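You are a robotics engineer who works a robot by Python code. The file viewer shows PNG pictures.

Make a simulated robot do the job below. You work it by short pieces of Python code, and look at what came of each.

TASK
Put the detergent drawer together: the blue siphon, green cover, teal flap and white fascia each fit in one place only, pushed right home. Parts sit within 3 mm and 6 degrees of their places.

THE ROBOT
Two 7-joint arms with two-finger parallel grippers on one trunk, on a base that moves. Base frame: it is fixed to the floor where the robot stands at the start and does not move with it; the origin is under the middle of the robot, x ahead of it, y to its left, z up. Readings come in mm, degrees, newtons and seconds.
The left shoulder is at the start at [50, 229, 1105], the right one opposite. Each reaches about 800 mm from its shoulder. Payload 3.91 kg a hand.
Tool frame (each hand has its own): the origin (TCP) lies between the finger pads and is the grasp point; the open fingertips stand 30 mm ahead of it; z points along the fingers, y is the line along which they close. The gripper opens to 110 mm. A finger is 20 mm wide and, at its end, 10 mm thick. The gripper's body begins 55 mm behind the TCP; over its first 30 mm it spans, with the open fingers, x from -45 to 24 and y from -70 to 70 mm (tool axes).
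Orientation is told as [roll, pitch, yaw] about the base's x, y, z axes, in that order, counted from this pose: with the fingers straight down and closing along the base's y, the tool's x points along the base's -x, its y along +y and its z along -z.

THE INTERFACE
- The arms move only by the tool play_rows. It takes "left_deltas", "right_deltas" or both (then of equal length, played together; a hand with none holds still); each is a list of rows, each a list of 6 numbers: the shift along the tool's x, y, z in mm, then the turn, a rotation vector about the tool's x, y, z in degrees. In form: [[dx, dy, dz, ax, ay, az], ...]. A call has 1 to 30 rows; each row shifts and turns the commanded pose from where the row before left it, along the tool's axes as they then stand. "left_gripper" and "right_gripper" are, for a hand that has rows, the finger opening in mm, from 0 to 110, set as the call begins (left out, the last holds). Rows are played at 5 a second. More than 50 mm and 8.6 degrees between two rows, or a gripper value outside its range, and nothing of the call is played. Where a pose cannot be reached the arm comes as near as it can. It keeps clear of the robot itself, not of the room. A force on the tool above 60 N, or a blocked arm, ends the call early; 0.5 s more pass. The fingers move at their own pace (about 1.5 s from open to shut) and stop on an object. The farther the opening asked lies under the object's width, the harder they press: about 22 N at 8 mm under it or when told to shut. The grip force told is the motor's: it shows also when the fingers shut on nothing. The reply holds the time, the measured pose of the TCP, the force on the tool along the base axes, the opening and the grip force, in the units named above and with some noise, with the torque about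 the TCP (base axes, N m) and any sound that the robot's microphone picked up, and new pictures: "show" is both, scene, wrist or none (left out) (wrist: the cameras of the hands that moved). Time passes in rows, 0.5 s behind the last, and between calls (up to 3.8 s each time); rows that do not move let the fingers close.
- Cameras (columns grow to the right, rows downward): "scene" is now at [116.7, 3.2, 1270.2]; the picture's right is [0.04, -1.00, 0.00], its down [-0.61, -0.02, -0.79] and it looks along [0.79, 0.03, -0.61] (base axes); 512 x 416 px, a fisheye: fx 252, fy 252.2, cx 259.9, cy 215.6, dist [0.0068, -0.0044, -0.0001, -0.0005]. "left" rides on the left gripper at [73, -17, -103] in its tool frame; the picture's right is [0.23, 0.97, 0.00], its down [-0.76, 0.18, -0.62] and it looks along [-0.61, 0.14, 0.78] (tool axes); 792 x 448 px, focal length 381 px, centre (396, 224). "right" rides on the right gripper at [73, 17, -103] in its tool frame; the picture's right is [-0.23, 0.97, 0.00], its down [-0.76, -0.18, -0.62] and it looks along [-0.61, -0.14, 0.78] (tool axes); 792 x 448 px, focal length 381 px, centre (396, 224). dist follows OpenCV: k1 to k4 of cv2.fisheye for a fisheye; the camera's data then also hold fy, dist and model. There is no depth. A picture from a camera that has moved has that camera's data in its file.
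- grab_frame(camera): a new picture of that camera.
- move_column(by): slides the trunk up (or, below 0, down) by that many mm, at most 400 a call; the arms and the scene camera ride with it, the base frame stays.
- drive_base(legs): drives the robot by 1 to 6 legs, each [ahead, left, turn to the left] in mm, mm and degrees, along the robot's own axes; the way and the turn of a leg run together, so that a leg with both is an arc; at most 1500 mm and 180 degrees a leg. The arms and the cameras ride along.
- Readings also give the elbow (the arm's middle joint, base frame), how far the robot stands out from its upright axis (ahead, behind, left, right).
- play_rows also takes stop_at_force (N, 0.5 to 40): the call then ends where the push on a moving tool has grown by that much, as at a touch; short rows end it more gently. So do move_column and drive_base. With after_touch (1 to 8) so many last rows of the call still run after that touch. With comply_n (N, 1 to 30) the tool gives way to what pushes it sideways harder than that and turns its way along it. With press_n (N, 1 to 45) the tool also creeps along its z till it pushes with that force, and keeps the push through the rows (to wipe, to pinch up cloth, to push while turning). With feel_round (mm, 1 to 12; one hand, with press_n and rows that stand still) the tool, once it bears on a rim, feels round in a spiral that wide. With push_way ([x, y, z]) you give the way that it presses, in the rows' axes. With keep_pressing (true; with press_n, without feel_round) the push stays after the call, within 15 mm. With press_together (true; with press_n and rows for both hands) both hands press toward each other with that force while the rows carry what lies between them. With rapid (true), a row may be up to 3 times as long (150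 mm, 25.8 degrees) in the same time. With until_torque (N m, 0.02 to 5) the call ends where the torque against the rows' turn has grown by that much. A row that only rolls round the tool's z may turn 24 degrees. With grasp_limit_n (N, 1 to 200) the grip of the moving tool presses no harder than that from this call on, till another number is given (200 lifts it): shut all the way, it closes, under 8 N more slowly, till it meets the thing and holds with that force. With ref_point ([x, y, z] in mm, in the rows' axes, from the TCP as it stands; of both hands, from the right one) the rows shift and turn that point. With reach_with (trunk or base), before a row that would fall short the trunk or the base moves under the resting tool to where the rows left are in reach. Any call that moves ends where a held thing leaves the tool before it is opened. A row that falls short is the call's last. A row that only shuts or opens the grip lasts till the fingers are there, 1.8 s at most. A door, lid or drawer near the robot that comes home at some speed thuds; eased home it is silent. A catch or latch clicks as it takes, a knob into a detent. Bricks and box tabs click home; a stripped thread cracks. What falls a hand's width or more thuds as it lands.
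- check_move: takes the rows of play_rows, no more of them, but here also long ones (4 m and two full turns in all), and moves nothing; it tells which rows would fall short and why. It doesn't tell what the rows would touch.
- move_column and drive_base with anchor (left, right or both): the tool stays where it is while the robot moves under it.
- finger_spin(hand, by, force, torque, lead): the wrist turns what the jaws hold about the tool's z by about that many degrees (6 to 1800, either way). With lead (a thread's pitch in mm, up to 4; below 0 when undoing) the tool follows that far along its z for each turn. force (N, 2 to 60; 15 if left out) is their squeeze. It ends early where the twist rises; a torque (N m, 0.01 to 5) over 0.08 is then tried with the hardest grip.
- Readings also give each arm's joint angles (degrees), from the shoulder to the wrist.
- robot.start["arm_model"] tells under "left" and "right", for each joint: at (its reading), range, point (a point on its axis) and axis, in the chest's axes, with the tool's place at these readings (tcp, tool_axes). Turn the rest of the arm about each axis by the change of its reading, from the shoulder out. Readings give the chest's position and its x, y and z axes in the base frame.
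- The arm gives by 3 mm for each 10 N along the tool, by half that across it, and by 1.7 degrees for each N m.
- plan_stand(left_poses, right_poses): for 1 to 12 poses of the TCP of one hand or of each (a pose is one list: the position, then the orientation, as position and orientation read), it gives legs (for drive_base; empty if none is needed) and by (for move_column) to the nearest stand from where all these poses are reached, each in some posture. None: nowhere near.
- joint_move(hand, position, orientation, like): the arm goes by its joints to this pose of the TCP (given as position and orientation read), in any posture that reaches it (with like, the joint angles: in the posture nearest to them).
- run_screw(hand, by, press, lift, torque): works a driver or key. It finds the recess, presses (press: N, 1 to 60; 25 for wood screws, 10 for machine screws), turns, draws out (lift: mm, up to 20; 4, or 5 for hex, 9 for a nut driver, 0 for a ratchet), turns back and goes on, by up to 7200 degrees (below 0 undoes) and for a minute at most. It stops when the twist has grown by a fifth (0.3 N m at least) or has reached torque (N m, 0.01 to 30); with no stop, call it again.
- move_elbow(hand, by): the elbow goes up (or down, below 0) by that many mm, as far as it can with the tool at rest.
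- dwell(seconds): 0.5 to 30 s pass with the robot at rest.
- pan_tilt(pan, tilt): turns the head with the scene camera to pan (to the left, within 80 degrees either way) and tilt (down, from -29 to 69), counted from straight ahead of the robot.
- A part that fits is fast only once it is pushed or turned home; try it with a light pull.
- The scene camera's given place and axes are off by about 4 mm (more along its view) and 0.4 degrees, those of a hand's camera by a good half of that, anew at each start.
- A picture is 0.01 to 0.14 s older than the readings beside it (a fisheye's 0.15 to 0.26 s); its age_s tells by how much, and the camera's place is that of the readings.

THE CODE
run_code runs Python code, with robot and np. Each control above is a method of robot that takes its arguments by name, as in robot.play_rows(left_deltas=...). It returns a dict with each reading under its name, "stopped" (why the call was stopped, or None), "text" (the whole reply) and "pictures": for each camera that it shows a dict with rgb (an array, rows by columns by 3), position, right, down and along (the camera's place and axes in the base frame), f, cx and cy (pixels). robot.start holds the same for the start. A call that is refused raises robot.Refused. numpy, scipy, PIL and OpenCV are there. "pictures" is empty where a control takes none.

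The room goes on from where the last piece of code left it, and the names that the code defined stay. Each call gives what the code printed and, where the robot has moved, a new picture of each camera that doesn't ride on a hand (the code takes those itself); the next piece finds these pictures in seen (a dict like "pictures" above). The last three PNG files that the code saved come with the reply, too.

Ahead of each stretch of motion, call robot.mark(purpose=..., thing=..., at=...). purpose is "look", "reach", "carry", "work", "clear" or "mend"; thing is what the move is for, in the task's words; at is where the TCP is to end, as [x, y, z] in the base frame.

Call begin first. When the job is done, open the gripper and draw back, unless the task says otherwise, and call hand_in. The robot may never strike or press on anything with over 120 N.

Request:
begin()

```text
The code runs in /workdir/runs/start0.
time: 0.0
left_position: [531.0, 191.7, 1036.3]
left_orientation: [0.0, 0.0, 0.0]
left_ft_force: [-0.2, 0.0, -0.6]
left_torque: [-0.01, 0.04, 0.02]
left_opening: 110.2
left_gripper_force: 0.0
left_joint angles: [94.8, 33.1, -74.7, 78.5, -89.6, 108.3, -134.0]
left_elbow: [317.5, 382.7, 1133.4]
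right_position: [391.8, -141.0, 1097.5]
right_orientation: [-0.1, 0.0, 0.1]
right_ft_force: [-0.1, 0.3, 0.7]
right_torque: [0.0, 0.01, 0.01]
right_opening: 110.3
right_gripper_force: 0.1
right_joint angles: [99.0, 36.1, -66.3, 106.5, -73.4, 115.2, -104.3]
right_elbow: [307.5, -395.7, 1153.6]
trunk travel left (down, up): [-325.0, 178.0]
robot x, y, heading: [-2.2, -0.0, -0.1]
stands out: [579.0, 295.0, 452.0, 465.0]
chest position: [-1.0, 0.4, 1105.5]
chest axes: [[1.0, 0.0, 0.0], [0.0, 1.0, 0.0], [0.0, 0.0, 1.0]]
head pan, tilt: [2.1, 37.8]
at 0 s; pictures: scene
```

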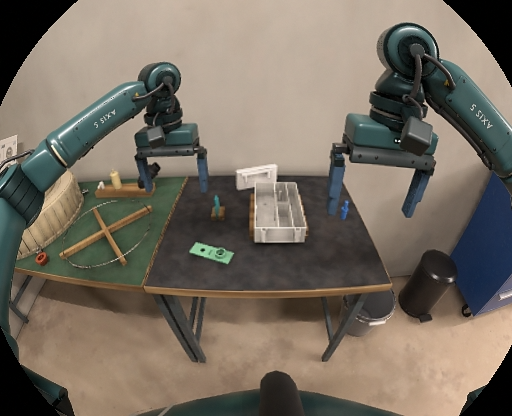

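```python
import numpy as np, cv2, json
from PIL import Image
print(robot.start.keys())
print(robot.start['arm_model'])
def save(p,name,scale=1,crop=None):
    im=Image.fromarray(p['rgb'])
    if crop: im=im.crop(crop)
    if scale!=1: im=im.resize((int(im.width*scale),int(im.height*scale)),Image.LANCZOS)
    im.save(name)
P={}
for c in ['scene','left','right']:
    r=robot.grab_frame(camera=c)
    P[c]=r['pictures'][c]
    print({k:v for k,v in P[c].items() if k!='rgb'})
save(P['scene'],'s.png',5,(170,140,380,290))
save(P['left'],'l.png',1.5)
save(P['right'],'r.png',1.5)
```

```text
dict_keys(['stopped', 'text', 'time', 'left_position', 'left_orientation', 'left_ft_force', 'left_torque', 'left_opening', 'left_gripper_force', 'left_joint angles', 'left_elbow', 'right_position', 'right_orientation', 'right_ft_force', 'right_torque', 'right_opening', 'right_gripper_force', 'right_joint angles', 'right_elbow', 'trunk travel left (down, up)', 'robot x, y, heading', 'stands out', 'chest position', 'chest axes', 'head pan, tilt', 'pictures', 'arm_model'])
{'left': {'at': [94.77, 33.05, -74.71, 78.48, -89.57, 108.32, -133.96], 'range': [[-66.0, 170.0], [-23.0, 147.0], [-147.0, 147.0], [2.0, 144.0], [-164.0, 164.0], [-115.0, 115.0], [-172.0, 172.0]], 'point': [[50.0, 164.6, 0.0], [50.0, 229.0, 0.0], [127.7, 279.7, 6.5], [319.0, 381.9, 27.7], [396.6, 330.2, 58.1], [531.1, 190.8, 122.2], [531.0, 190.8, 67.2]], 'axis': [[0.0, -1.0, 0.0], [-0.0832, 0.0, 0.9965], [-0.8353, -0.5454, -0.0697], [0.2235, -0.221, -0.9493], [-0.659, 0.6833, -0.3142], [0.7198, 0.6942, 0.0], [0.0001, 0.0, 1.0]], 'slides': [False, False, False, False, False, False, False], 'tcp': [531.0, 190.8, -67.8], 'tool_axes': [[-1.0, -0.0001, 0.0001], [-0.0001, 1.0, 0.0], [-0.0001, 0.0, -1.0]]}, 'right': {'at': [99.01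, 36.13, -66.33, 106.54, -73.38, 115.16, -104.27], 'range': [[-66.0, 170.0], [-23.0, 147.0], [-147.0, 147.0], [2.0, 144.0], [-164.0, 164.0], [-115.0, 115.0], [-172.0, 172.0]], 'point': [[50.0, -164.6, 0.0], [50.0, -229.0, 0.0], [124.2, -283.8, 11.8], [306.7, -397.0, 48.8], [346.2, -319.9, 94.8], [391.9, -141.0, 181.5], [391.8, -141.0, 126.5]], 'axis': [[0.0, -1.0, 0.0], [0.1566, 0.0, -0.9877], [0.7977, -0.5896, 0.1264], [-0.3772, -0.3242, 0.8675], [0.224, 0.877, 0.4251], [-0.969, 0.2471, 0.0007], [-0.0007, 0.0001, -1.0]], 'slides': [False, False, False, False, False, False, False], 'tcp': [391.7, -141.0, -8.5], 'tool_axes': [[-1.0, 0.0006, 0.0007], [0.0006, 1.0, 0.0001], [-0.0007, 0.0001, -1.0]]}}
{'position': array([ 116.7,    3.2, 1270.2]), 'right': array([ 0.0368, -0.9993,  0.    ]), 'down': array([-0.6119, -0.0225, -0.7906]), 'along': array([ 0.7901,  0.0291, -0.6123]), 'f': 252.0, 'cx': 259.9, 'cy': 215.6, 'fy': 252.2, 'dist': array([ 0.0068, -0.0044, -0.0001, -0.0005]), 'model': 'fisheye', 'age_s': 0.259}
{'position': array([ 457.2,  173.2, 1140.4]), 'right': array([-2.275e-01,  9.737e-01,  5.000e-04]), 'down': array([0.7615, 0.1775, 0.6233]), 'along': array([ 0.6068,  0.1422, -0.782 ]), 'f': 381.0, 'cx': 396.0, 'cy': 224.0, 'age_s': 0.04}
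{'position': array([ 319. , -124.3, 1200.1]), 'right': array([2.279e-01, 9.737e-01, 3.000e-04]), 'down': array([ 0.7614, -0.1785,  0.6233]), 'along': array([ 0.6069, -0.1418, -0.7821]), 'f': 381.0, 'cx': 396.0, 'cy': 224.0, 'age_s': 0.022}
at 0 s; pictures: s.png, l.png, r.png
```

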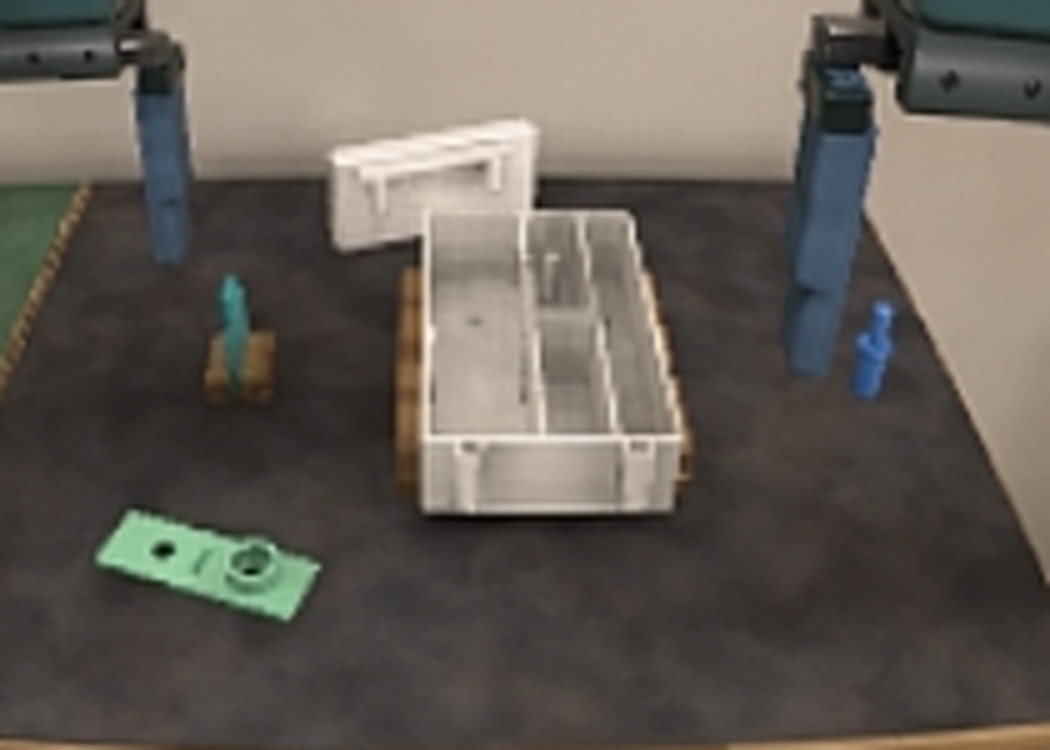

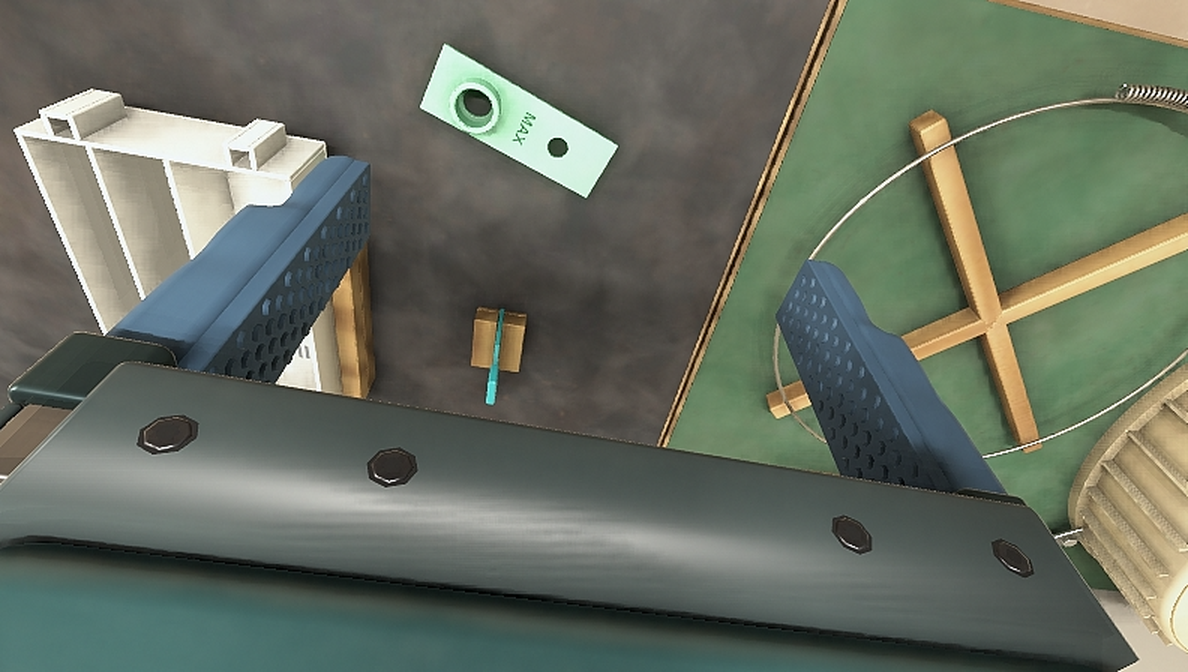

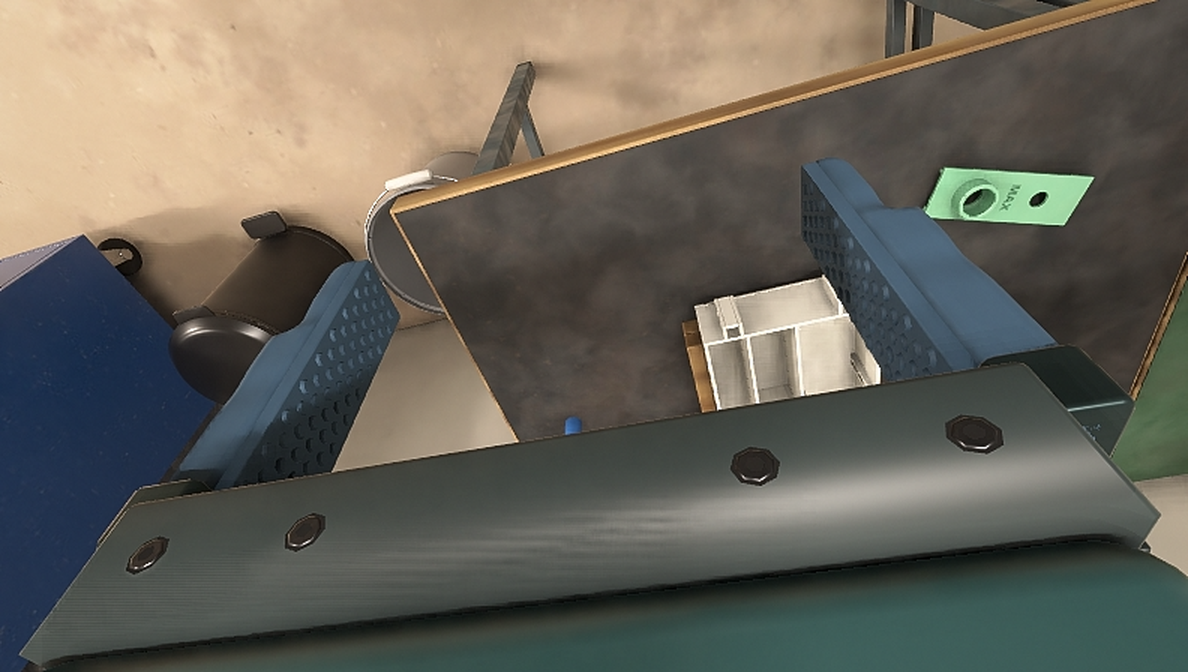

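```python
from scipy.spatial.transform import Rotation as Rot
def ray(p,u,v):
    if p.get('model')=='fisheye':
        K=np.array([[p['f'],0,p['cx']],[0,p['fy'],p['cy']],[0,0,1.]])
        xy=cv2.fisheye.undistortPoints(np.array([[[u,v]]],float),K,np.array(p['dist'],float))[0,0]
    else: xy=[(u-p['cx'])/p['f'],(v-p['cy'])/p['f']]
    d=p['right']*xy[0]+p['down']*xy[1]+p['along']
    return np.array(p['position'],float),d/np.linalg.norm(d)
def proj(p,X):
    X=np.atleast_2d(np.array(X,float))-p['position']
    c=np.stack([X@p['right'],X@p['down'],X@p['along']],1)
    if p.get('model')=='fisheye':
        r=np.hypot(c[:,0],c[:,1]); th=np.arctan2(r,c[:,2]); k=p['dist']
        td=th*(1+k[0]*th**2+k[1]*th**4+k[2]*th**6+k[3]*th**8)
        return np.stack([p['cx']+p['f']*td*c[:,0]/r,p['cy']+p['fy']*td*c[:,1]/r],1)
    return np.stack([p['cx']+p['f']*c[:,0]/c[:,2],p['cy']+p['f']*c[:,1]/c[:,2]],1)
def onz(p,u,v,z):
    o,d=ray(p,u,v); return o+d*(z-o[2])/d[2]
def tri(*obs):
    A=np.zeros((3,3));b=np.zeros(3);rs=[]
    for p,u,v in obs:
        o,d=ray(p,u,v);M=np.eye(3)-np.outer(d,d);A+=M;b+=M@o;rs.append((o,M))
    X=np.linalg.solve(A,b)
    return X.round(1),[round(float(np.linalg.norm(M@(X-o))),1) for o,M in rs]
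from PIL import ImageDraw
def zoom(p,name,box,s,step=10,pts=None,gamma=1):
    rgb=p['rgb']
    if gamma!=1: rgb=(255*(rgb/255.)**gamma).astype(np.uint8)
    im=Image.fromarray(rgb).crop(box); im=im.resize((int(im.width*s),int(im.height*s)),Image.BICUBIC)
    d=ImageDraw.Draw(im)
    for u in range((box[0]//step+1)*step,box[2],step):
        x=(u-box[0]+.5)*s; d.line([(x,0),(x,8)],fill='yellow'); d.text((x-8,9),str(u),fill='yellow')
    for v in range((box[1]//step+1)*step,box[3],step):
        y=(v-box[1]+.5)*s; d.line([(0,y),(8,y)],fill='yellow'); d.text((10,y-5),str(v),fill='yellow')
    if pts is not None:
        for u,v in pts:
            x=(u-box[0]+.5)*s;y=(v-box[1]+.5)*s; d.ellipse([x-2,y-2,x+2,y+2],fill='red')
    im.save(name)
def avg(cam,n=8):
    ps=[robot.grab_frame(camera=cam)['pictures'][cam] for i in range(n)]
    p=dict(ps[-1]); p['rgb']=np.mean([q['rgb'] for q in ps],0).round().astype(np.uint8)
    for k in ['position','right','down','along']: p[k]=np.mean([q[k] for q in ps],0)
    return p
S0=avg('scene');L0=avg('left');R0=avg('right')
zoom(S0,'s.png',(180,155,360,275),7)
zoom(L0,'l.png',(0,10,440,290),3,20)
zoom(R0,'r.png',(360,90,750,310),3.4,20)
```

```text
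at 0 s; pictures: s.png, l.png, r.png
```

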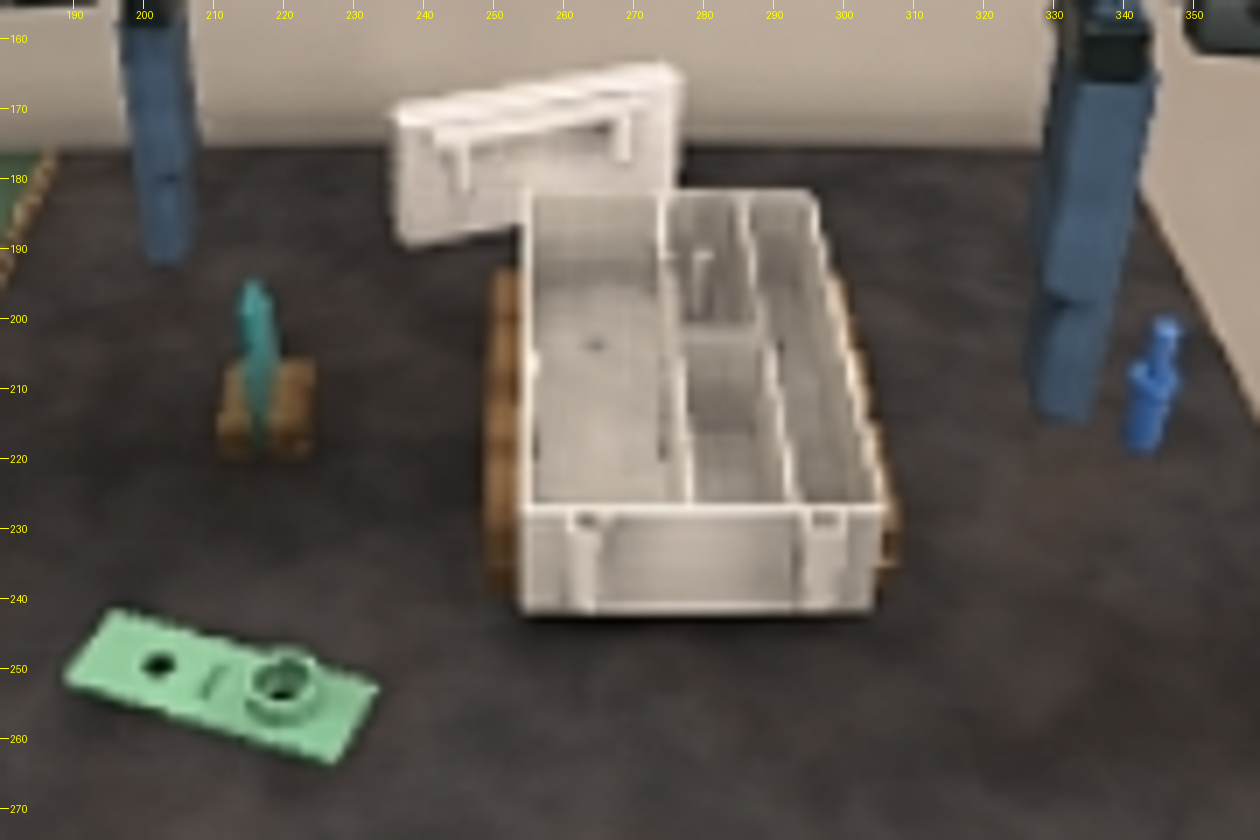

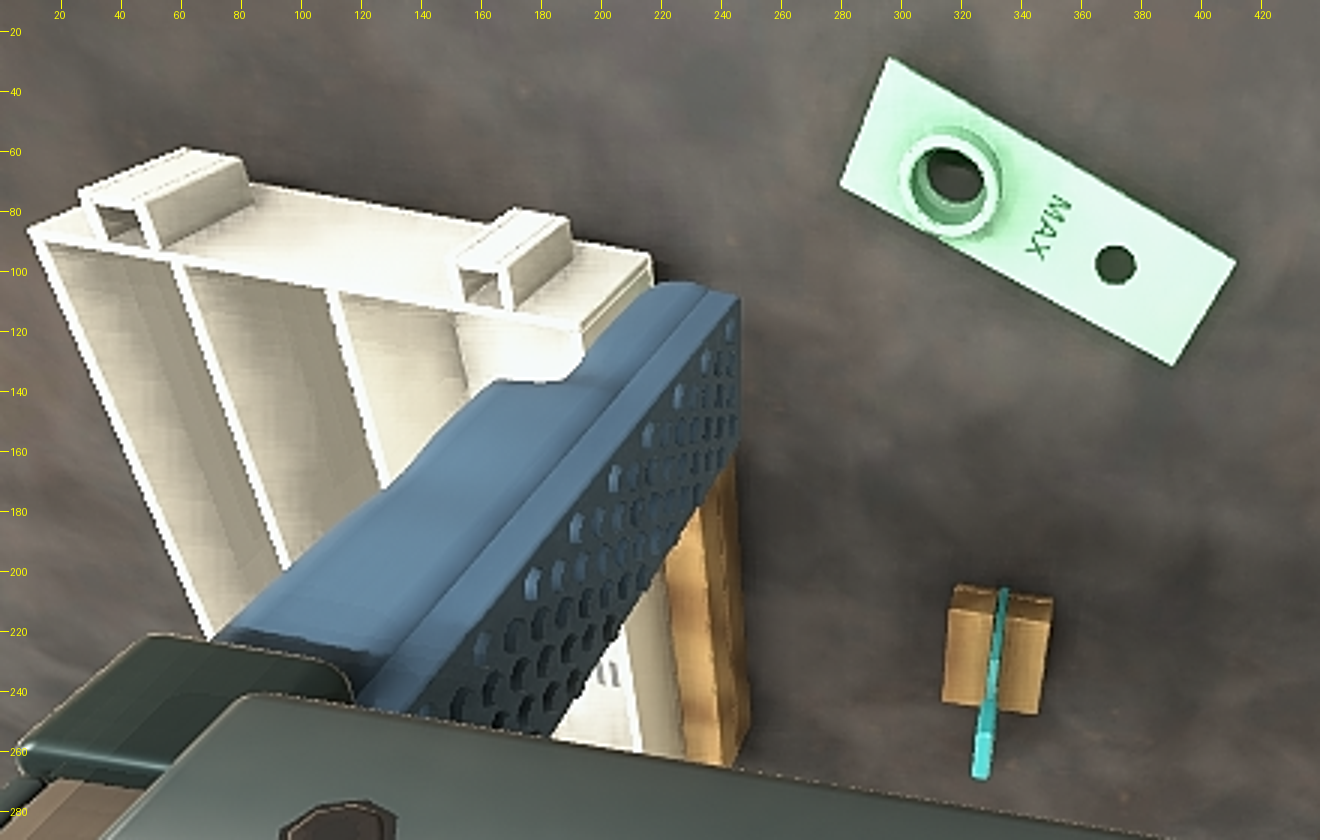

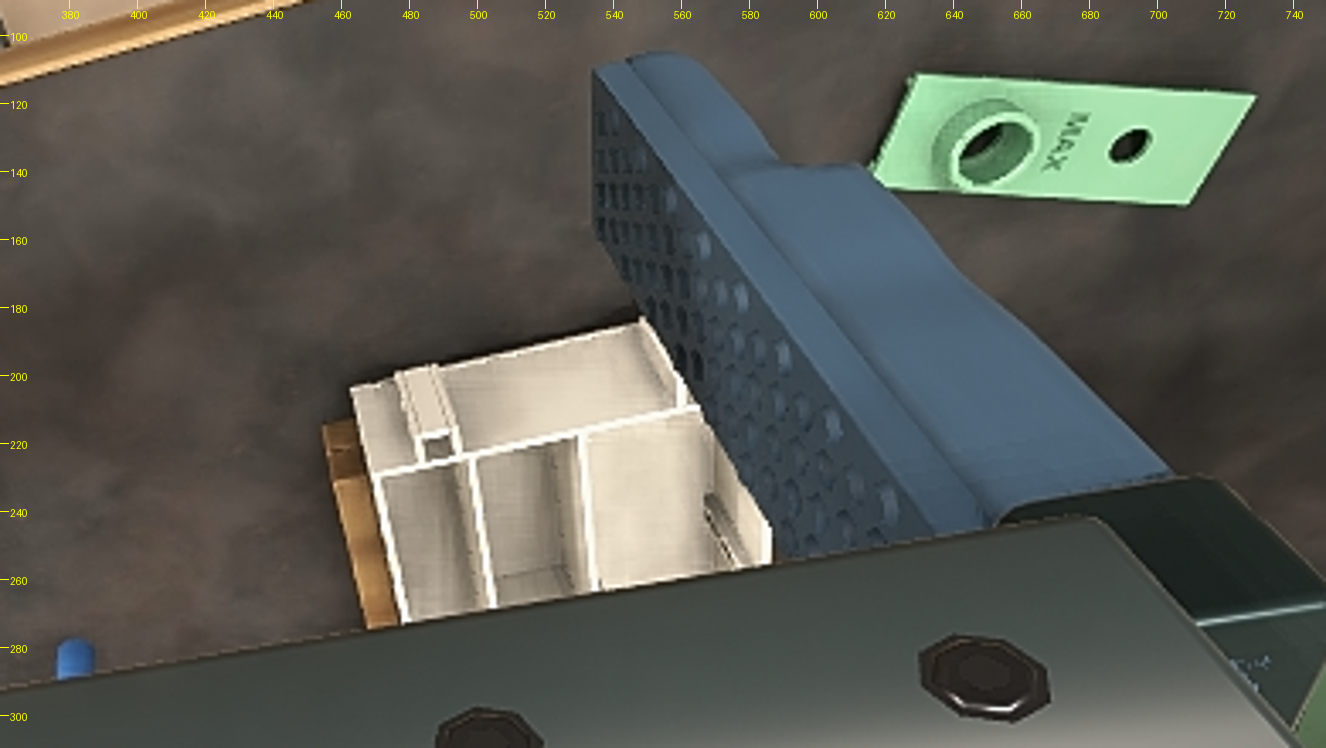

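```python
print('A',tri((L0,295.5,28.5),(R0,629,111),(S0,227,263.5)))
print('B',tri((L0,411,96.5),(R0,728.5,117.5),(S0,188.5,251.5)))
print('C',tri((L0,390,131),(R0,708.5,149.5),(S0,195.5,241.5)))
print('D',tri((L0,279,70.5),(S0,233.5,252.5)))
print('small hole',tri((L0,370.8,97.5),(R0,692,132),(S0,202,249.5)))
print('collar top',tri((L0,315.5,71.5),(R0,651.5,133.5),(S0,219.7,251.5)))
print('dr FR top',tri((L0,9,86.5),(R0,469,229),(S0,305.5,226.5)))
print('dr FL top',tri((L0,193,118),(S0,254,227)))
print('div1',tri((L0,58,95.5),(R0,498,223.5),(S0,292.3,227)))
print('div2',tri((L0,109.5,104.5),(R0,530.5,216.5),(S0,277.8,227)))
print('dr FL bot',tri((L0,216,94),(R0,548,183.5),(S0,254,241.5)))
print('sock R',tri((L0,39,83),(R0,487.5,221),(S0,297.3,228.5)))
print('sock L',tri((L0,160,105),(S0,263,228.5)))
print('flap top',tri((L0,326,266),(S0,215.5,195.5)))
print('holder',tri((L0,316,211.5),(S0,223.5,216.5)))
for z in [805,810,815]:
  print(z,'siph',onz(S0,342.5,217.5,z),'fasc',onz(S0,238,189.5,z))
zoom(S0,'s.png',(228,155,318,250),12,5,gamma=1.8)
```

```text
A (array([551.3, 104. , 769.3]), [1.1, 2.3, 2.6])
B (array([586. , 218.6, 771.2]), [1.0, 2.3, 2.8])
C (array([625.6, 206.4, 772.4]), [1.1, 2.7, 3.5])
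D (array([587.7,  92.5, 776.3]), [0.3, 0.3])
small hole (array([595.5, 180.6, 772.2]), [1.0, 2.4, 3.1])
collar top (array([579.4, 126.5, 783.7]), [1.1, 2.5, 3.0])
dr FR top (array([ 628.6, -102. ,  837.6]), [1.9, 2.4, 2.9])
dr FL top (array([620.5,  38.2, 840.1]), [1.3, 1.3])
div1 (array([628. , -66.7, 836.6]), [1.7, 2.4, 2.6])
div2 (array([626.5, -27.9, 836.5]), [1.6, 2.4, 2.7])
dr FL bot (array([638.7,  27.1, 760.8]), [7.4, 13.4, 14.7])
sock R (array([621.1, -79. , 836.8]), [2.4, 2.3, 2.5])
sock L (array([614.2,  14.1, 841.3]), [1.1, 1.1])
flap top (array([761.3, 165.6, 845.1]), [0.7, 0.7])
holder (array([740.5, 142.4, 779.6]), [0.3, 0.3])
805 siph [ 716.80306849 -230.45527691  805.        ] fasc [863.3060601  107.48414998 805.        ]
810 siph [ 710.35312149 -227.94393473  810.        ] fasc [855.28148938 106.36329712 810.        ]
815 siph [ 703.9031745  -225.43259254  815.        ] fasc [847.25691865 105.24244426 815.        ]
at 0 s; pictures: s.png
```

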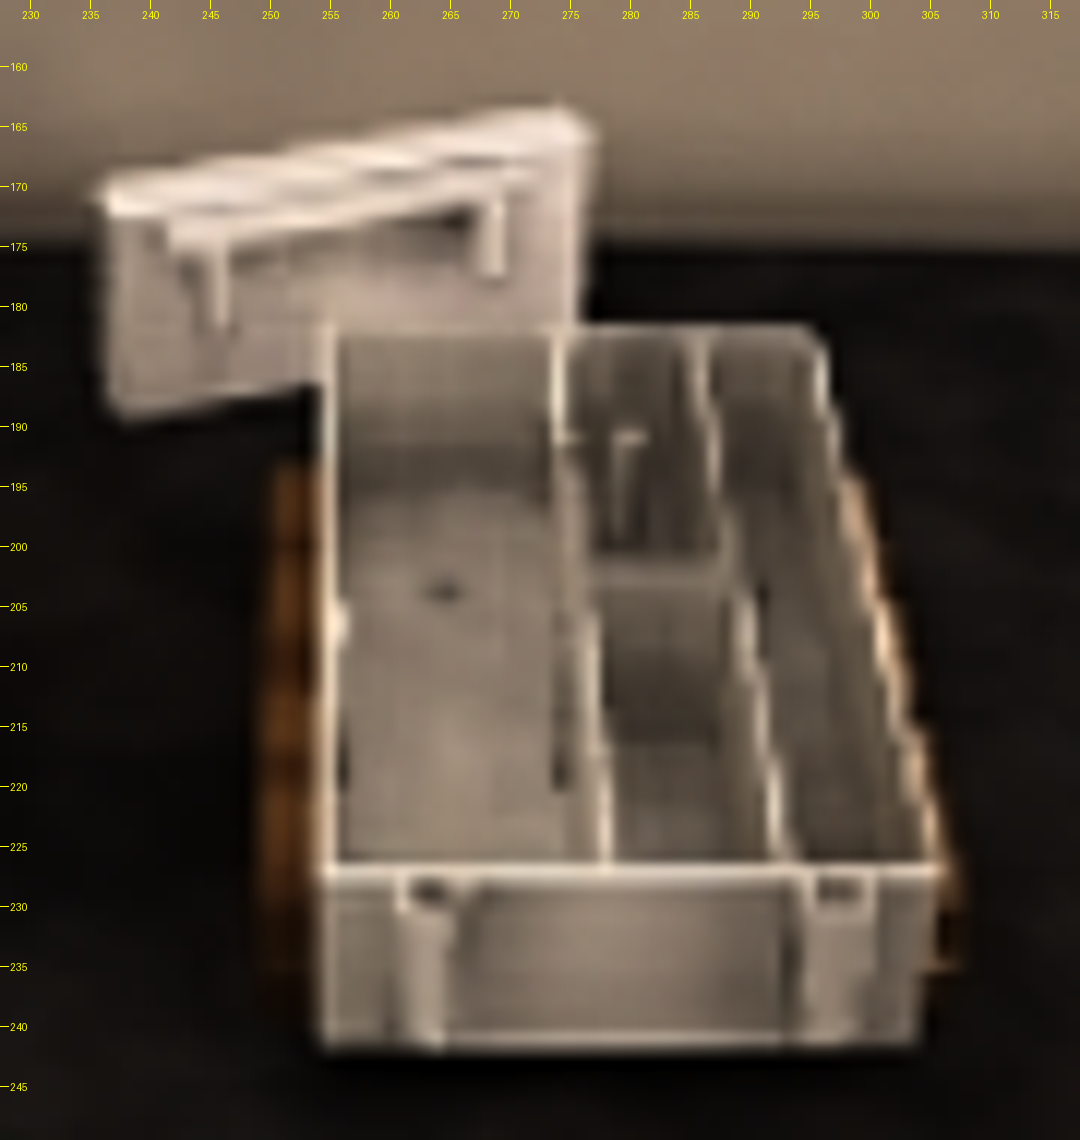

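```python
zt=768
for n,uv in dict(edgeL=(147,288),edgeM=(270,291),edgeR=(392,286),backR=(340,175),backL=(188,176)).items(): print(n,onz(S0,*uv,zt).round())
for n,uv in dict(legL=(200,362),legL2=(191,361),legR=(325,360)).items(): print(n,onz(S0,*uv,0).round())
print('siph',onz(S0,342.5,217,zt).round(),'fascL',onz(S0,238,189.3,zt).round())
for z in [850,860,870]: print(z,onz(S0,236.5,171.5,z).round(),onz(S0,276.5,165.5,z).round())
for n,uv in dict(BL=(254.5,182),BR=(295.5,182),FL=(254.5,227),FR=(305.5,226.5),slot=(255.5,206.5),cross=(282,202)).items(): print(n,onz(S0,*uv,837).round())
for z in [810,820,830]: print('pipe',onz(S0,280,191,z).round())
print(robot.plan_stand(left_poses=[[920,45,860,0,0,0],[760,165,840,0,0,0],[580,126,790,0,0,0]],right_poses=[[765,-248,830,0,0,0],[830,-50,850,0,0,0]]))
zoom(S0,'s.png',(100,140,420,416),3.5,20)
```

```text
edgeL [453. 304. 768.]
edgeM [471.  -8. 768.]
edgeR [ 477. -330.  768.]
backR [1065. -310.  768.]
backL [1029.  344.  768.]
legL [529. 324.   0.]
legL2 [528. 372.   0.]
legR [ 561. -314.    0.]
siph [ 767. -250.  768.] fascL [924. 116. 768.]
850 [913. 116. 850.] [966. -28. 850.]
860 [894. 114. 860.] [946. -27. 860.]
870 [875. 111. 870.] [926. -26. 870.]
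BL [862.  49. 837.]
BR [869. -92. 837.]
FL [626.  36. 837.]
FR [ 632. -100.  837.]
slot [719.  38. 837.]
cross [745. -41. 837.]
pipe [851. -39. 810.]
pipe [835. -38. 820.]
pipe [819. -37. 830.]
{'stopped': None, 'text': 'legs: None\nby: None', 'legs': None, 'by': None, 'pictures': {}}
at 0 s; pictures: scene, s.png
```

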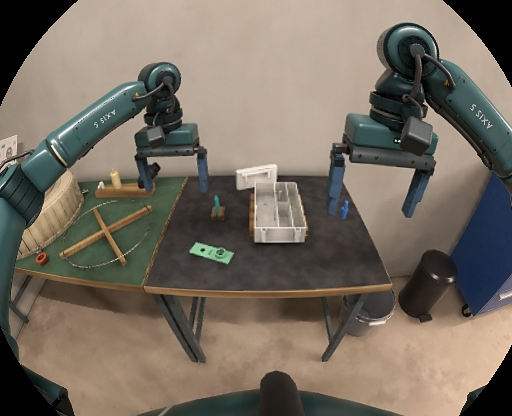

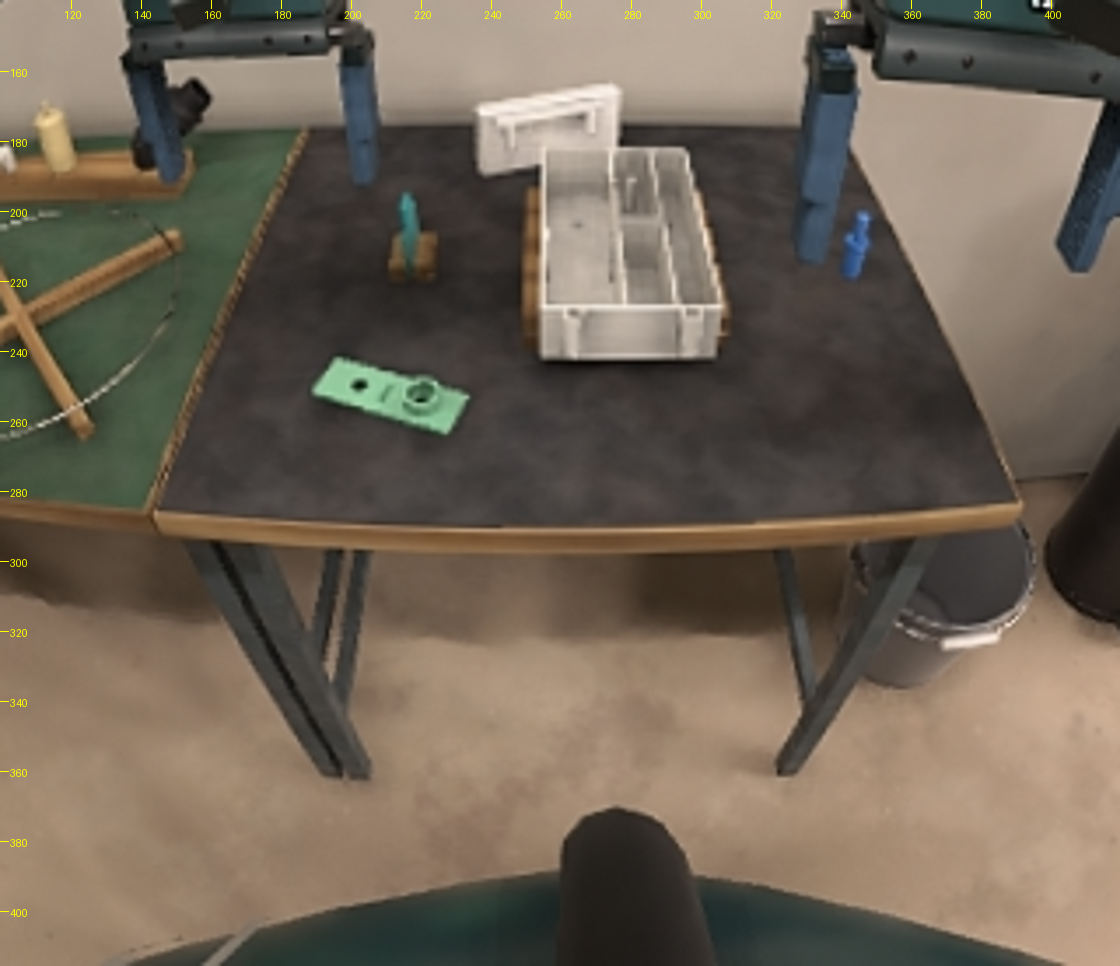

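```python
def ps(l=None,r=None):
    kw={}
    if l: kw['left_poses']=l
    if r: kw['right_poses']=r
    print(l,r,robot.plan_stand(**kw)['text'].replace('\n',' | '))
ps(l=[[925,45,850,0,0,20]])
ps(l=[[925,45,850,0,-20,20]])
ps(l=[[925,45,850,0,0,-70]])
ps(l=[[925,45,850,0,0,110]])
ps(r=[[925,45,850,0,0,110]])
ps(l=[[760,165,840,0,0,0]])
ps(r=[[765,-248,830,0,0,0]])
ps(r=[[765,-248,830,0,0,0],[830,-40,850,0,0,0],[830,-40,920,0,0,0]])
ps(l=[[580,126,790,0,0,-107],[770,-40,850,0,0,180]])
ps(l=[[580,126,790,0,0,73],[770,-40,850,0,0,0]])
ps(l=[[580,126,790,0,0,73],[770,-40,850,0,0,0],[760,165,840,0,0,0]],r=[[765,-248,830,0,0,0],[830,-40,850,0,0,0],[830,-40,920,0,0,0]])
```

```text
[[925, 45, 850, 0, 0, 20]] None legs: [[225.0, 0.0, 0.0], [0.0, 0.0, -60.0]] | by: 0.0
[[925, 45, 850, 0, -20, 20]] None legs: [[300.0, -75.0, 0.0], [0.0, 0.0, -15.0]] | by: 0.0
[[925, 45, 850, 0, 0, -70]] None legs: [[225.0, 0.0, 0.0], [0.0, 0.0, -60.0]] | by: 0.0
[[925, 45, 850, 0, 0, 110]] None legs: [[225.0, 0.0, 0.0], [0.0, 0.0, -60.0]] | by: 0.0
None [[925, 45, 850, 0, 0, 110]] legs: [[225.0, 75.0, 0.0], [0.0, 0.0, 60.0]] | by: 0.0
[[760, 165, 840, 0, 0, 0]] None legs: [[225.0, -75.0, 0.0]] | by: 0.0
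None [[765, -248, 830, 0, 0, 0]] legs: [[225.0, 0.0, 0.0]] | by: -100.0
None [[765, -248, 830, 0, 0, 0], [830, -40, 850, 0, 0, 0], [830, -40, 920, 0, 0, 0]] legs: [[300.0, 0.0, 0.0], [0.0, 0.0, 15.0]] | by: 0.0
[[580, 126, 790, 0, 0, -107], [770, -40, 850, 0, 0, 180]] None legs: [[300.0, -75.0, 0.0]] | by: 0.0
[[580, 126, 790, 0, 0, 73], [770, -40, 850, 0, 0, 0]] None legs: [[300.0, -75.0, 0.0]] | by: 0.0
[[580, 126, 790, 0, 0, 73], [770, -40, 850, 0, 0, 0], [760, 165, 840, 0, 0, 0]] [[765, -248, 830, 0, 0, 0], [830, -40, 850, 0, 0, 0], [830, -40, 920, 0, 0, 0]] legs: [[300.0, -75.0, 0.0], [0.0, 0.0, 15.0]] | by: 0.0
at 0 s; pictures: scene
```

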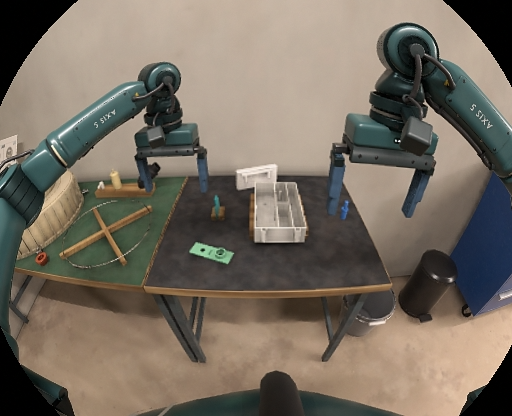

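```python
for x in [850,900,950,1000,1050,1100,1200]:
    ps(l=[[x,229,900,0,0,0]],r=[[x,-229,900,0,0,0]])
for x in [-300,-500,-800]:
    ps(l=[[x,229,900,0,0,0]],r=[[x,-229,900,0,0,0]])
ps(l=[[300,900,900,0,0,0]],r=[[300,500,900,0,0,0]])
```

```text
[[850, 229, 900, 0, 0, 0]] [[850, -229, 900, 0, 0, 0]] legs: [[300.0, 0.0, 0.0]] | by: 0.0
[[900, 229, 900, 0, 0, 0]] [[900, -229, 900, 0, 0, 0]] legs: [[300.0, 0.0, 0.0]] | by: 0.0
[[950, 229, 900, 0, 0, 0]] [[950, -229, 900, 0, 0, 0]] legs: None | by: None
[[1000, 229, 900, 0, 0, 0]] [[1000, -229, 900, 0, 0, 0]] legs: None | by: None
[[1050, 229, 900, 0, 0, 0]] [[1050, -229, 900, 0, 0, 0]] legs: None | by: None
[[1100, 229, 900, 0, 0, 0]] [[1100, -229, 900, 0, 0, 0]] legs: None | by: None
[[1200, 229, 900, 0, 0, 0]] [[1200, -229, 900, 0, 0, 0]] legs: None | by: None
[[-300, 229, 900, 0, 0, 0]] [[-300, -229, 900, 0, 0, 0]] legs: [] | by: 0.0
[[-500, 229, 900, 0, 0, 0]] [[-500, -229, 900, 0, 0, 0]] legs: [[-75.0, 0.0, 0.0]] | by: 0.0
[[-800, 229, 900, 0, 0, 0]] [[-800, -229, 900, 0, 0, 0]] legs: None | by: None
[[300, 900, 900, 0, 0, 0]] [[300, 500, 900, 0, 0, 0]] legs: [[75.0, 300.0, 0.0]] | by: 100.0
at 0 s; pictures: scene
```

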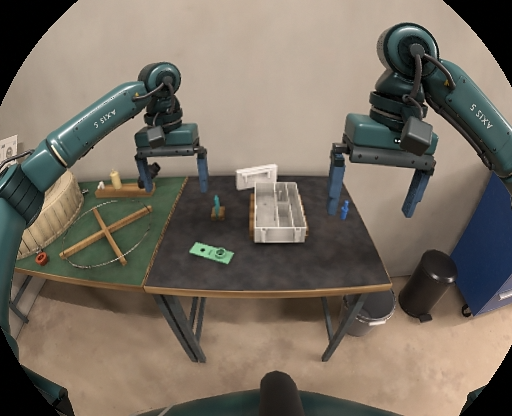

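```python
RZ=np.diag([-1.,1,-1])
def Rof(o): return Rot.from_euler('xyz',o,degrees=True).as_matrix()@RZ
def oof(R): return Rot.from_matrix(R@RZ.T).as_euler('xyz',degrees=True)
ST=dict(robot.start)
def upd(r):
    for k,v in r.items():
        if k not in('pictures',): ST[k]=v
    return r
def pose(h): return np.array(ST[h+'_position'],float),Rof(ST[h+'_orientation'])
def rows_from(p,R,poses):
    rows=[]
    for q,Q in poses:
        rows.append(list(R.T@(np.array(q,float)-p))+list(Rot.from_matrix(R.T@Q).as_rotvec(degrees=True)))
        p,R=np.array(q,float),Q
    return [[float(x) for x in r] for r in rows]
p,R=pose('right')
for z,o in [(760,[0,0,0]),(700,[60,0,0]),(450,[20,0,0])]:
    Q=Rof(o)
    pts=[([x,0,z],Q) for x in range(400,-1,-25)]
    print(z,o,robot.check_move(right_deltas=rows_from(p,R,pts))['text'])
```

```text
760 [0, 0, 0] right hand would fall short: row 9, 10, 11, 12, 13, 14, 15, 16, 17 (row 9: the arm would meet the robot's body; short by 8.0 mm and 0.0 degrees; no clear posture reaches the last pose from here; it does with the base 200.0 mm ahead and 0.0 to the left; with reach_with the robot looks for a place from which the rows are in reach)
700 [60, 0, 0] right hand would fall short: row 9, 10, 11, 12, 13, 14, 15, 16, 17 (row 9: the arm would meet the robot's body; short by 10.0 mm and 0.0 degrees; no clear posture reaches the last pose from here; it does with the base 200.0 mm ahead and 0.0 to the left; with reach_with the robot looks for a place from which the rows are in reach)
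450 [20, 0, 0] right hand would fall short: row 5, 6, 7, 8, 9, 10, 11, 12, 13, 14, 15, 16, 17 (row 5: the arm would meet the robot's body; short by 22.0 mm and 0.0 degrees; no clear posture reaches the last pose from here; it does with the base 0.0 mm ahead and 450.0 to the left; with reach_with the robot looks for a place from which the rows are in reach)
at 0 s; pictures: scene
```

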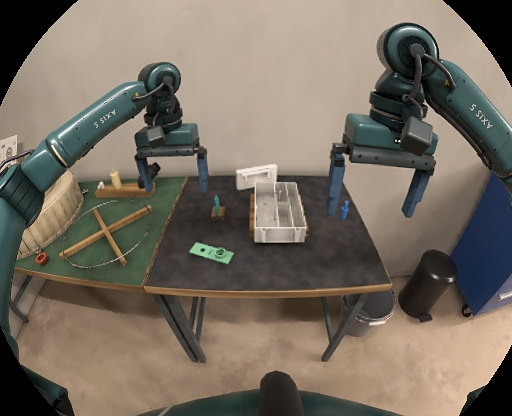

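```python
AM=robot.start['arm_model']
from scipy.optimize import least_squares
def fk(h,q,full=False):
    m=AM[h];R=np.eye(3);t=np.zeros(3);pts=[]
    for i in range(7):
        a=np.array(m['axis'][i]);a=a/np.linalg.norm(a);c=np.array(m['point'][i])
        pts.append(R@c+t)
        Ri=Rot.from_rotvec(a*np.radians(q[i]-m['at'][i])).as_matrix()
        t=R@(c-Ri@c)+t;R=R@Ri
    p=R@np.array(m['tcp'])+t;T=R@np.array(m['tool_axes']).T
    return (p,T,pts) if full else (p,T)
def ik(h,p,R,base=(0,0,0,1105.5),q0=None,w=0.02):
    m=AM[h];Rb=Rot.from_euler('z',base[2],degrees=True).as_matrix()
    pc=Rb.T@(np.array(p,float)-[base[0],base[1],base[3]]);Rc=Rb.T@R
    lo,hi=np.array(m['range']).T
    q0=np.clip(np.array(m['at'] if q0 is None else q0,float),lo+1,hi-1)
    def f(q):
        a,T=fk(h,q)
        return np.r_[a-pc,3*Rot.from_matrix(T@Rc.T).as_rotvec(degrees=True),w*(q-q0)]
    s=least_squares(f,q0,bounds=(lo,hi))
    return s.x,np.linalg.norm(s.fun[:3]),np.linalg.norm(s.fun[3:6])/3
def show(h,p,o,base,q0=None):
    q,e,a=ik(h,p,Rof(o),base,q0); print(h,p,o,q.round(),round(e,1),round(a,1)); return q
for base in [(250,0,0,1105.5),(280,0,0,1060)]:
    print(base)
    show('right',[767,-250,825],[0,0,0],base)
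    show('right',[835,-38,850],[0,0,0],base)
    show('right',[835,-38,920],[0,0,0],base)
    show('left',[580,126,785],[0,0,73],base)
    show('left',[580,126,785],[0,0,-17],base)
    show('left',[790,-38,850],[0,0,0],base)
    show('left',[790,-38,850],[0,0,-90],base)
    show('left',[760,165,835],[0,0,10],base)
    show('left',[720,5,850],[0,0,-90],base)
    show('left',[720,5,850],[0,0,90],base)
    show('left',[925,45,850],[0,0,-70],base)
    show('left',[925,45,850],[0,0,110],base)
    show('left',[600,-30,850],[0,0,90],base)
    show('left',[600,-30,850],[0,0,-90],base)
```

```text
(250, 0, 0, 1105.5)
right [767, -250, 825] [0, 0, 0] [  75.   44.  -84.   85. -100.   85. -139.] 0.0 0.0
right [835, -38, 850] [0, 0, 0] [  82.    4.  -87.   49.  -98.   86. -136.] 0.0 0.0
right [835, -38, 920] [0, 0, 0] [  88.    5.  -85.   51.  -95.   93. -135.] 0.0 0.0
left [580, 126, 785] [0, 0, 73] [  53.   41.  -77.  123. -120.   95.  -29.] 0.0 0.0
left [580, 126, 785] [0, 0, -17] [  65.   42.  -90.  123. -115.   86. -115.] 0.0 0.0
left [790, -38, 850] [0, 0, 0] [  80.   -2.  -85.   54. -102.   88. -124.] 0.0 0.0
left [790, -38, 850] [0, 0, -90] [ 106.   -1. -126.   83.  -90.   51. -172.] 27.7 23.4
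left [760, 165, 835] [0, 0, 10] [  75.   34.  -82.   87. -102.   88. -118.] 0.0 0.0
left [720, 5, 850] [0, 0, -90] [ 107.    8. -124.   98.  -90.   56. -172.] 18.6 15.7
left [720, 5, 850] [0, 0, 90] [  71.   12.  -76.   84. -110.   97.  -22.] 0.0 0.0
left [925, 45, 850] [0, 0, -70] [  98.    4. -125.   61.  -90.   52. -172.] 41.0 29.5
left [925, 45, 850] [0, 0, 110] [  83.  -13.  -81.    8. -102.   77.  -50.] 20.0 7.2
left [600, -30, 850] [0, 0, 90] [  61.    9.  -74.  105. -116.  107.   -2.] 0.0 0.0
left [600, -30, 850] [0, 0, -90] [  96.    9. -108.  106.  -90.   73. -172.] 1.8 1.4
(280, 0, 0, 1060)
right [767, -250, 825] [0, 0, 0] [  78.   49.  -82.   95.  -98.   90. -134.] 0.0 0.0
right [835, -38, 850] [0, 0, 0] [  85.   10.  -85.   63.  -96.   92. -127.] 0.0 0.0
right [835, -38, 920] [0, 0, 0] [  91.   10.  -82.   63.  -93.   98. -127.] 0.0 0.0
left [580, 126, 785] [0, 0, 73] [  58.   42.  -76.  132. -113.   99.  -21.] 0.0 0.0
left [580, 126, 785] [0, 0, -17] [  69.   43.  -88.  132. -109.   91. -108.] 0.0 0.0
left [790, -38, 850] [0, 0, 0] [  83.    2.  -83.   66.  -99.   94. -117.] 0.0 0.0
left [790, -38, 850] [0, 0, -90] [ 105.    4. -115.   88.  -90.   64. -172.] 26.2 21.1
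left [760, 165, 835] [0, 0, 10] [  78.   38.  -80.   96.  -99.   93. -113.] 0.0 0.0
left [720, 5, 850] [0, 0, -90] [ 104.   14. -110.  103.  -90.   71. -172.] 17.3 13.5
left [720, 5, 850] [0, 0, 90] [  75.   14.  -76.   93. -104.  101.  -15.] 0.0 0.0
left [925, 45, 850] [0, 0, -70] [ 101.    8. -117.   67.  -90.   62. -172.] 36.2 26.6
left [925, 45, 850] [0, 0, 110] [ 87. -13. -82.   8. -99.  87. -49.] 5.3 2.0
left [600, -30, 850] [0, 0, 90] [  69.    9.  -76.  112. -105.  107.    8.] 0.0 0.0
left [600, -30, 850] [0, 0, -90] [  82.   11.  -86.  112.  -97.   95. -169.] 0.0 0.0
at 0 s; pictures: none, as the robot has not moved
```

```python
robot.mark(purpose='reach',thing='blue siphon',at=[652,-141,1097])
r=upd(robot.drive_base(legs=[[260,0,0]]))
print(r['text'])
S1=avg('scene');L1=avg('left');R1=avg('right')
zoom(S1,'s.png',(150,160,420,380),4.5,10)
zoom(L1,'l.png',(0,0,500,300),2.8,20)
zoom(R1,'r.png',(250,0,750,300),2.8,20)
```

```text
time: 1.7
left_position: [793.6, 191.3, 1036.3]
left_orientation: [-0.1, 0.1, 0.0]
left_ft_force: [0.0, -0.5, 0.0]
left_torque: [0.0, 0.04, 0.03]
left_opening: 110.2
left_gripper_force: 0.1
left_joint angles: [94.8, 33.0, -74.7, 78.4, -89.5, 108.4, -134.0]
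left_elbow: [581.1, 381.8, 1132.0]
right_position: [654.4, -140.5, 1095.8]
right_orientation: [0.0, 0.2, 0.0]
right_ft_force: [-0.3, -0.6, -0.1]
right_torque: [-0.01, 0.01, -0.03]
right_opening: 110.3
right_gripper_force: 0.0
right_joint angles: [99.0, 36.1, -66.3, 106.5, -73.3, 115.2, -104.3]
right_elbow: [567.4, -395.8, 1154.7]
trunk travel left (down, up): [-325.0, 178.0]
robot x, y, heading: [261.4, 2.3, -0.1]
stands out: [581.0, 295.0, 452.0, 465.0]
chest position: [264.0, -0.6, 1106.0]
chest axes: [[1.0, 0.0, -0.0016], [0.0, 1.0, 0.0], [0.0016, 0.0, 1.0]]
head pan, tilt: [2.1, 37.8]
at 2 s; pictures: scene, s.png, l.png, r.png
```

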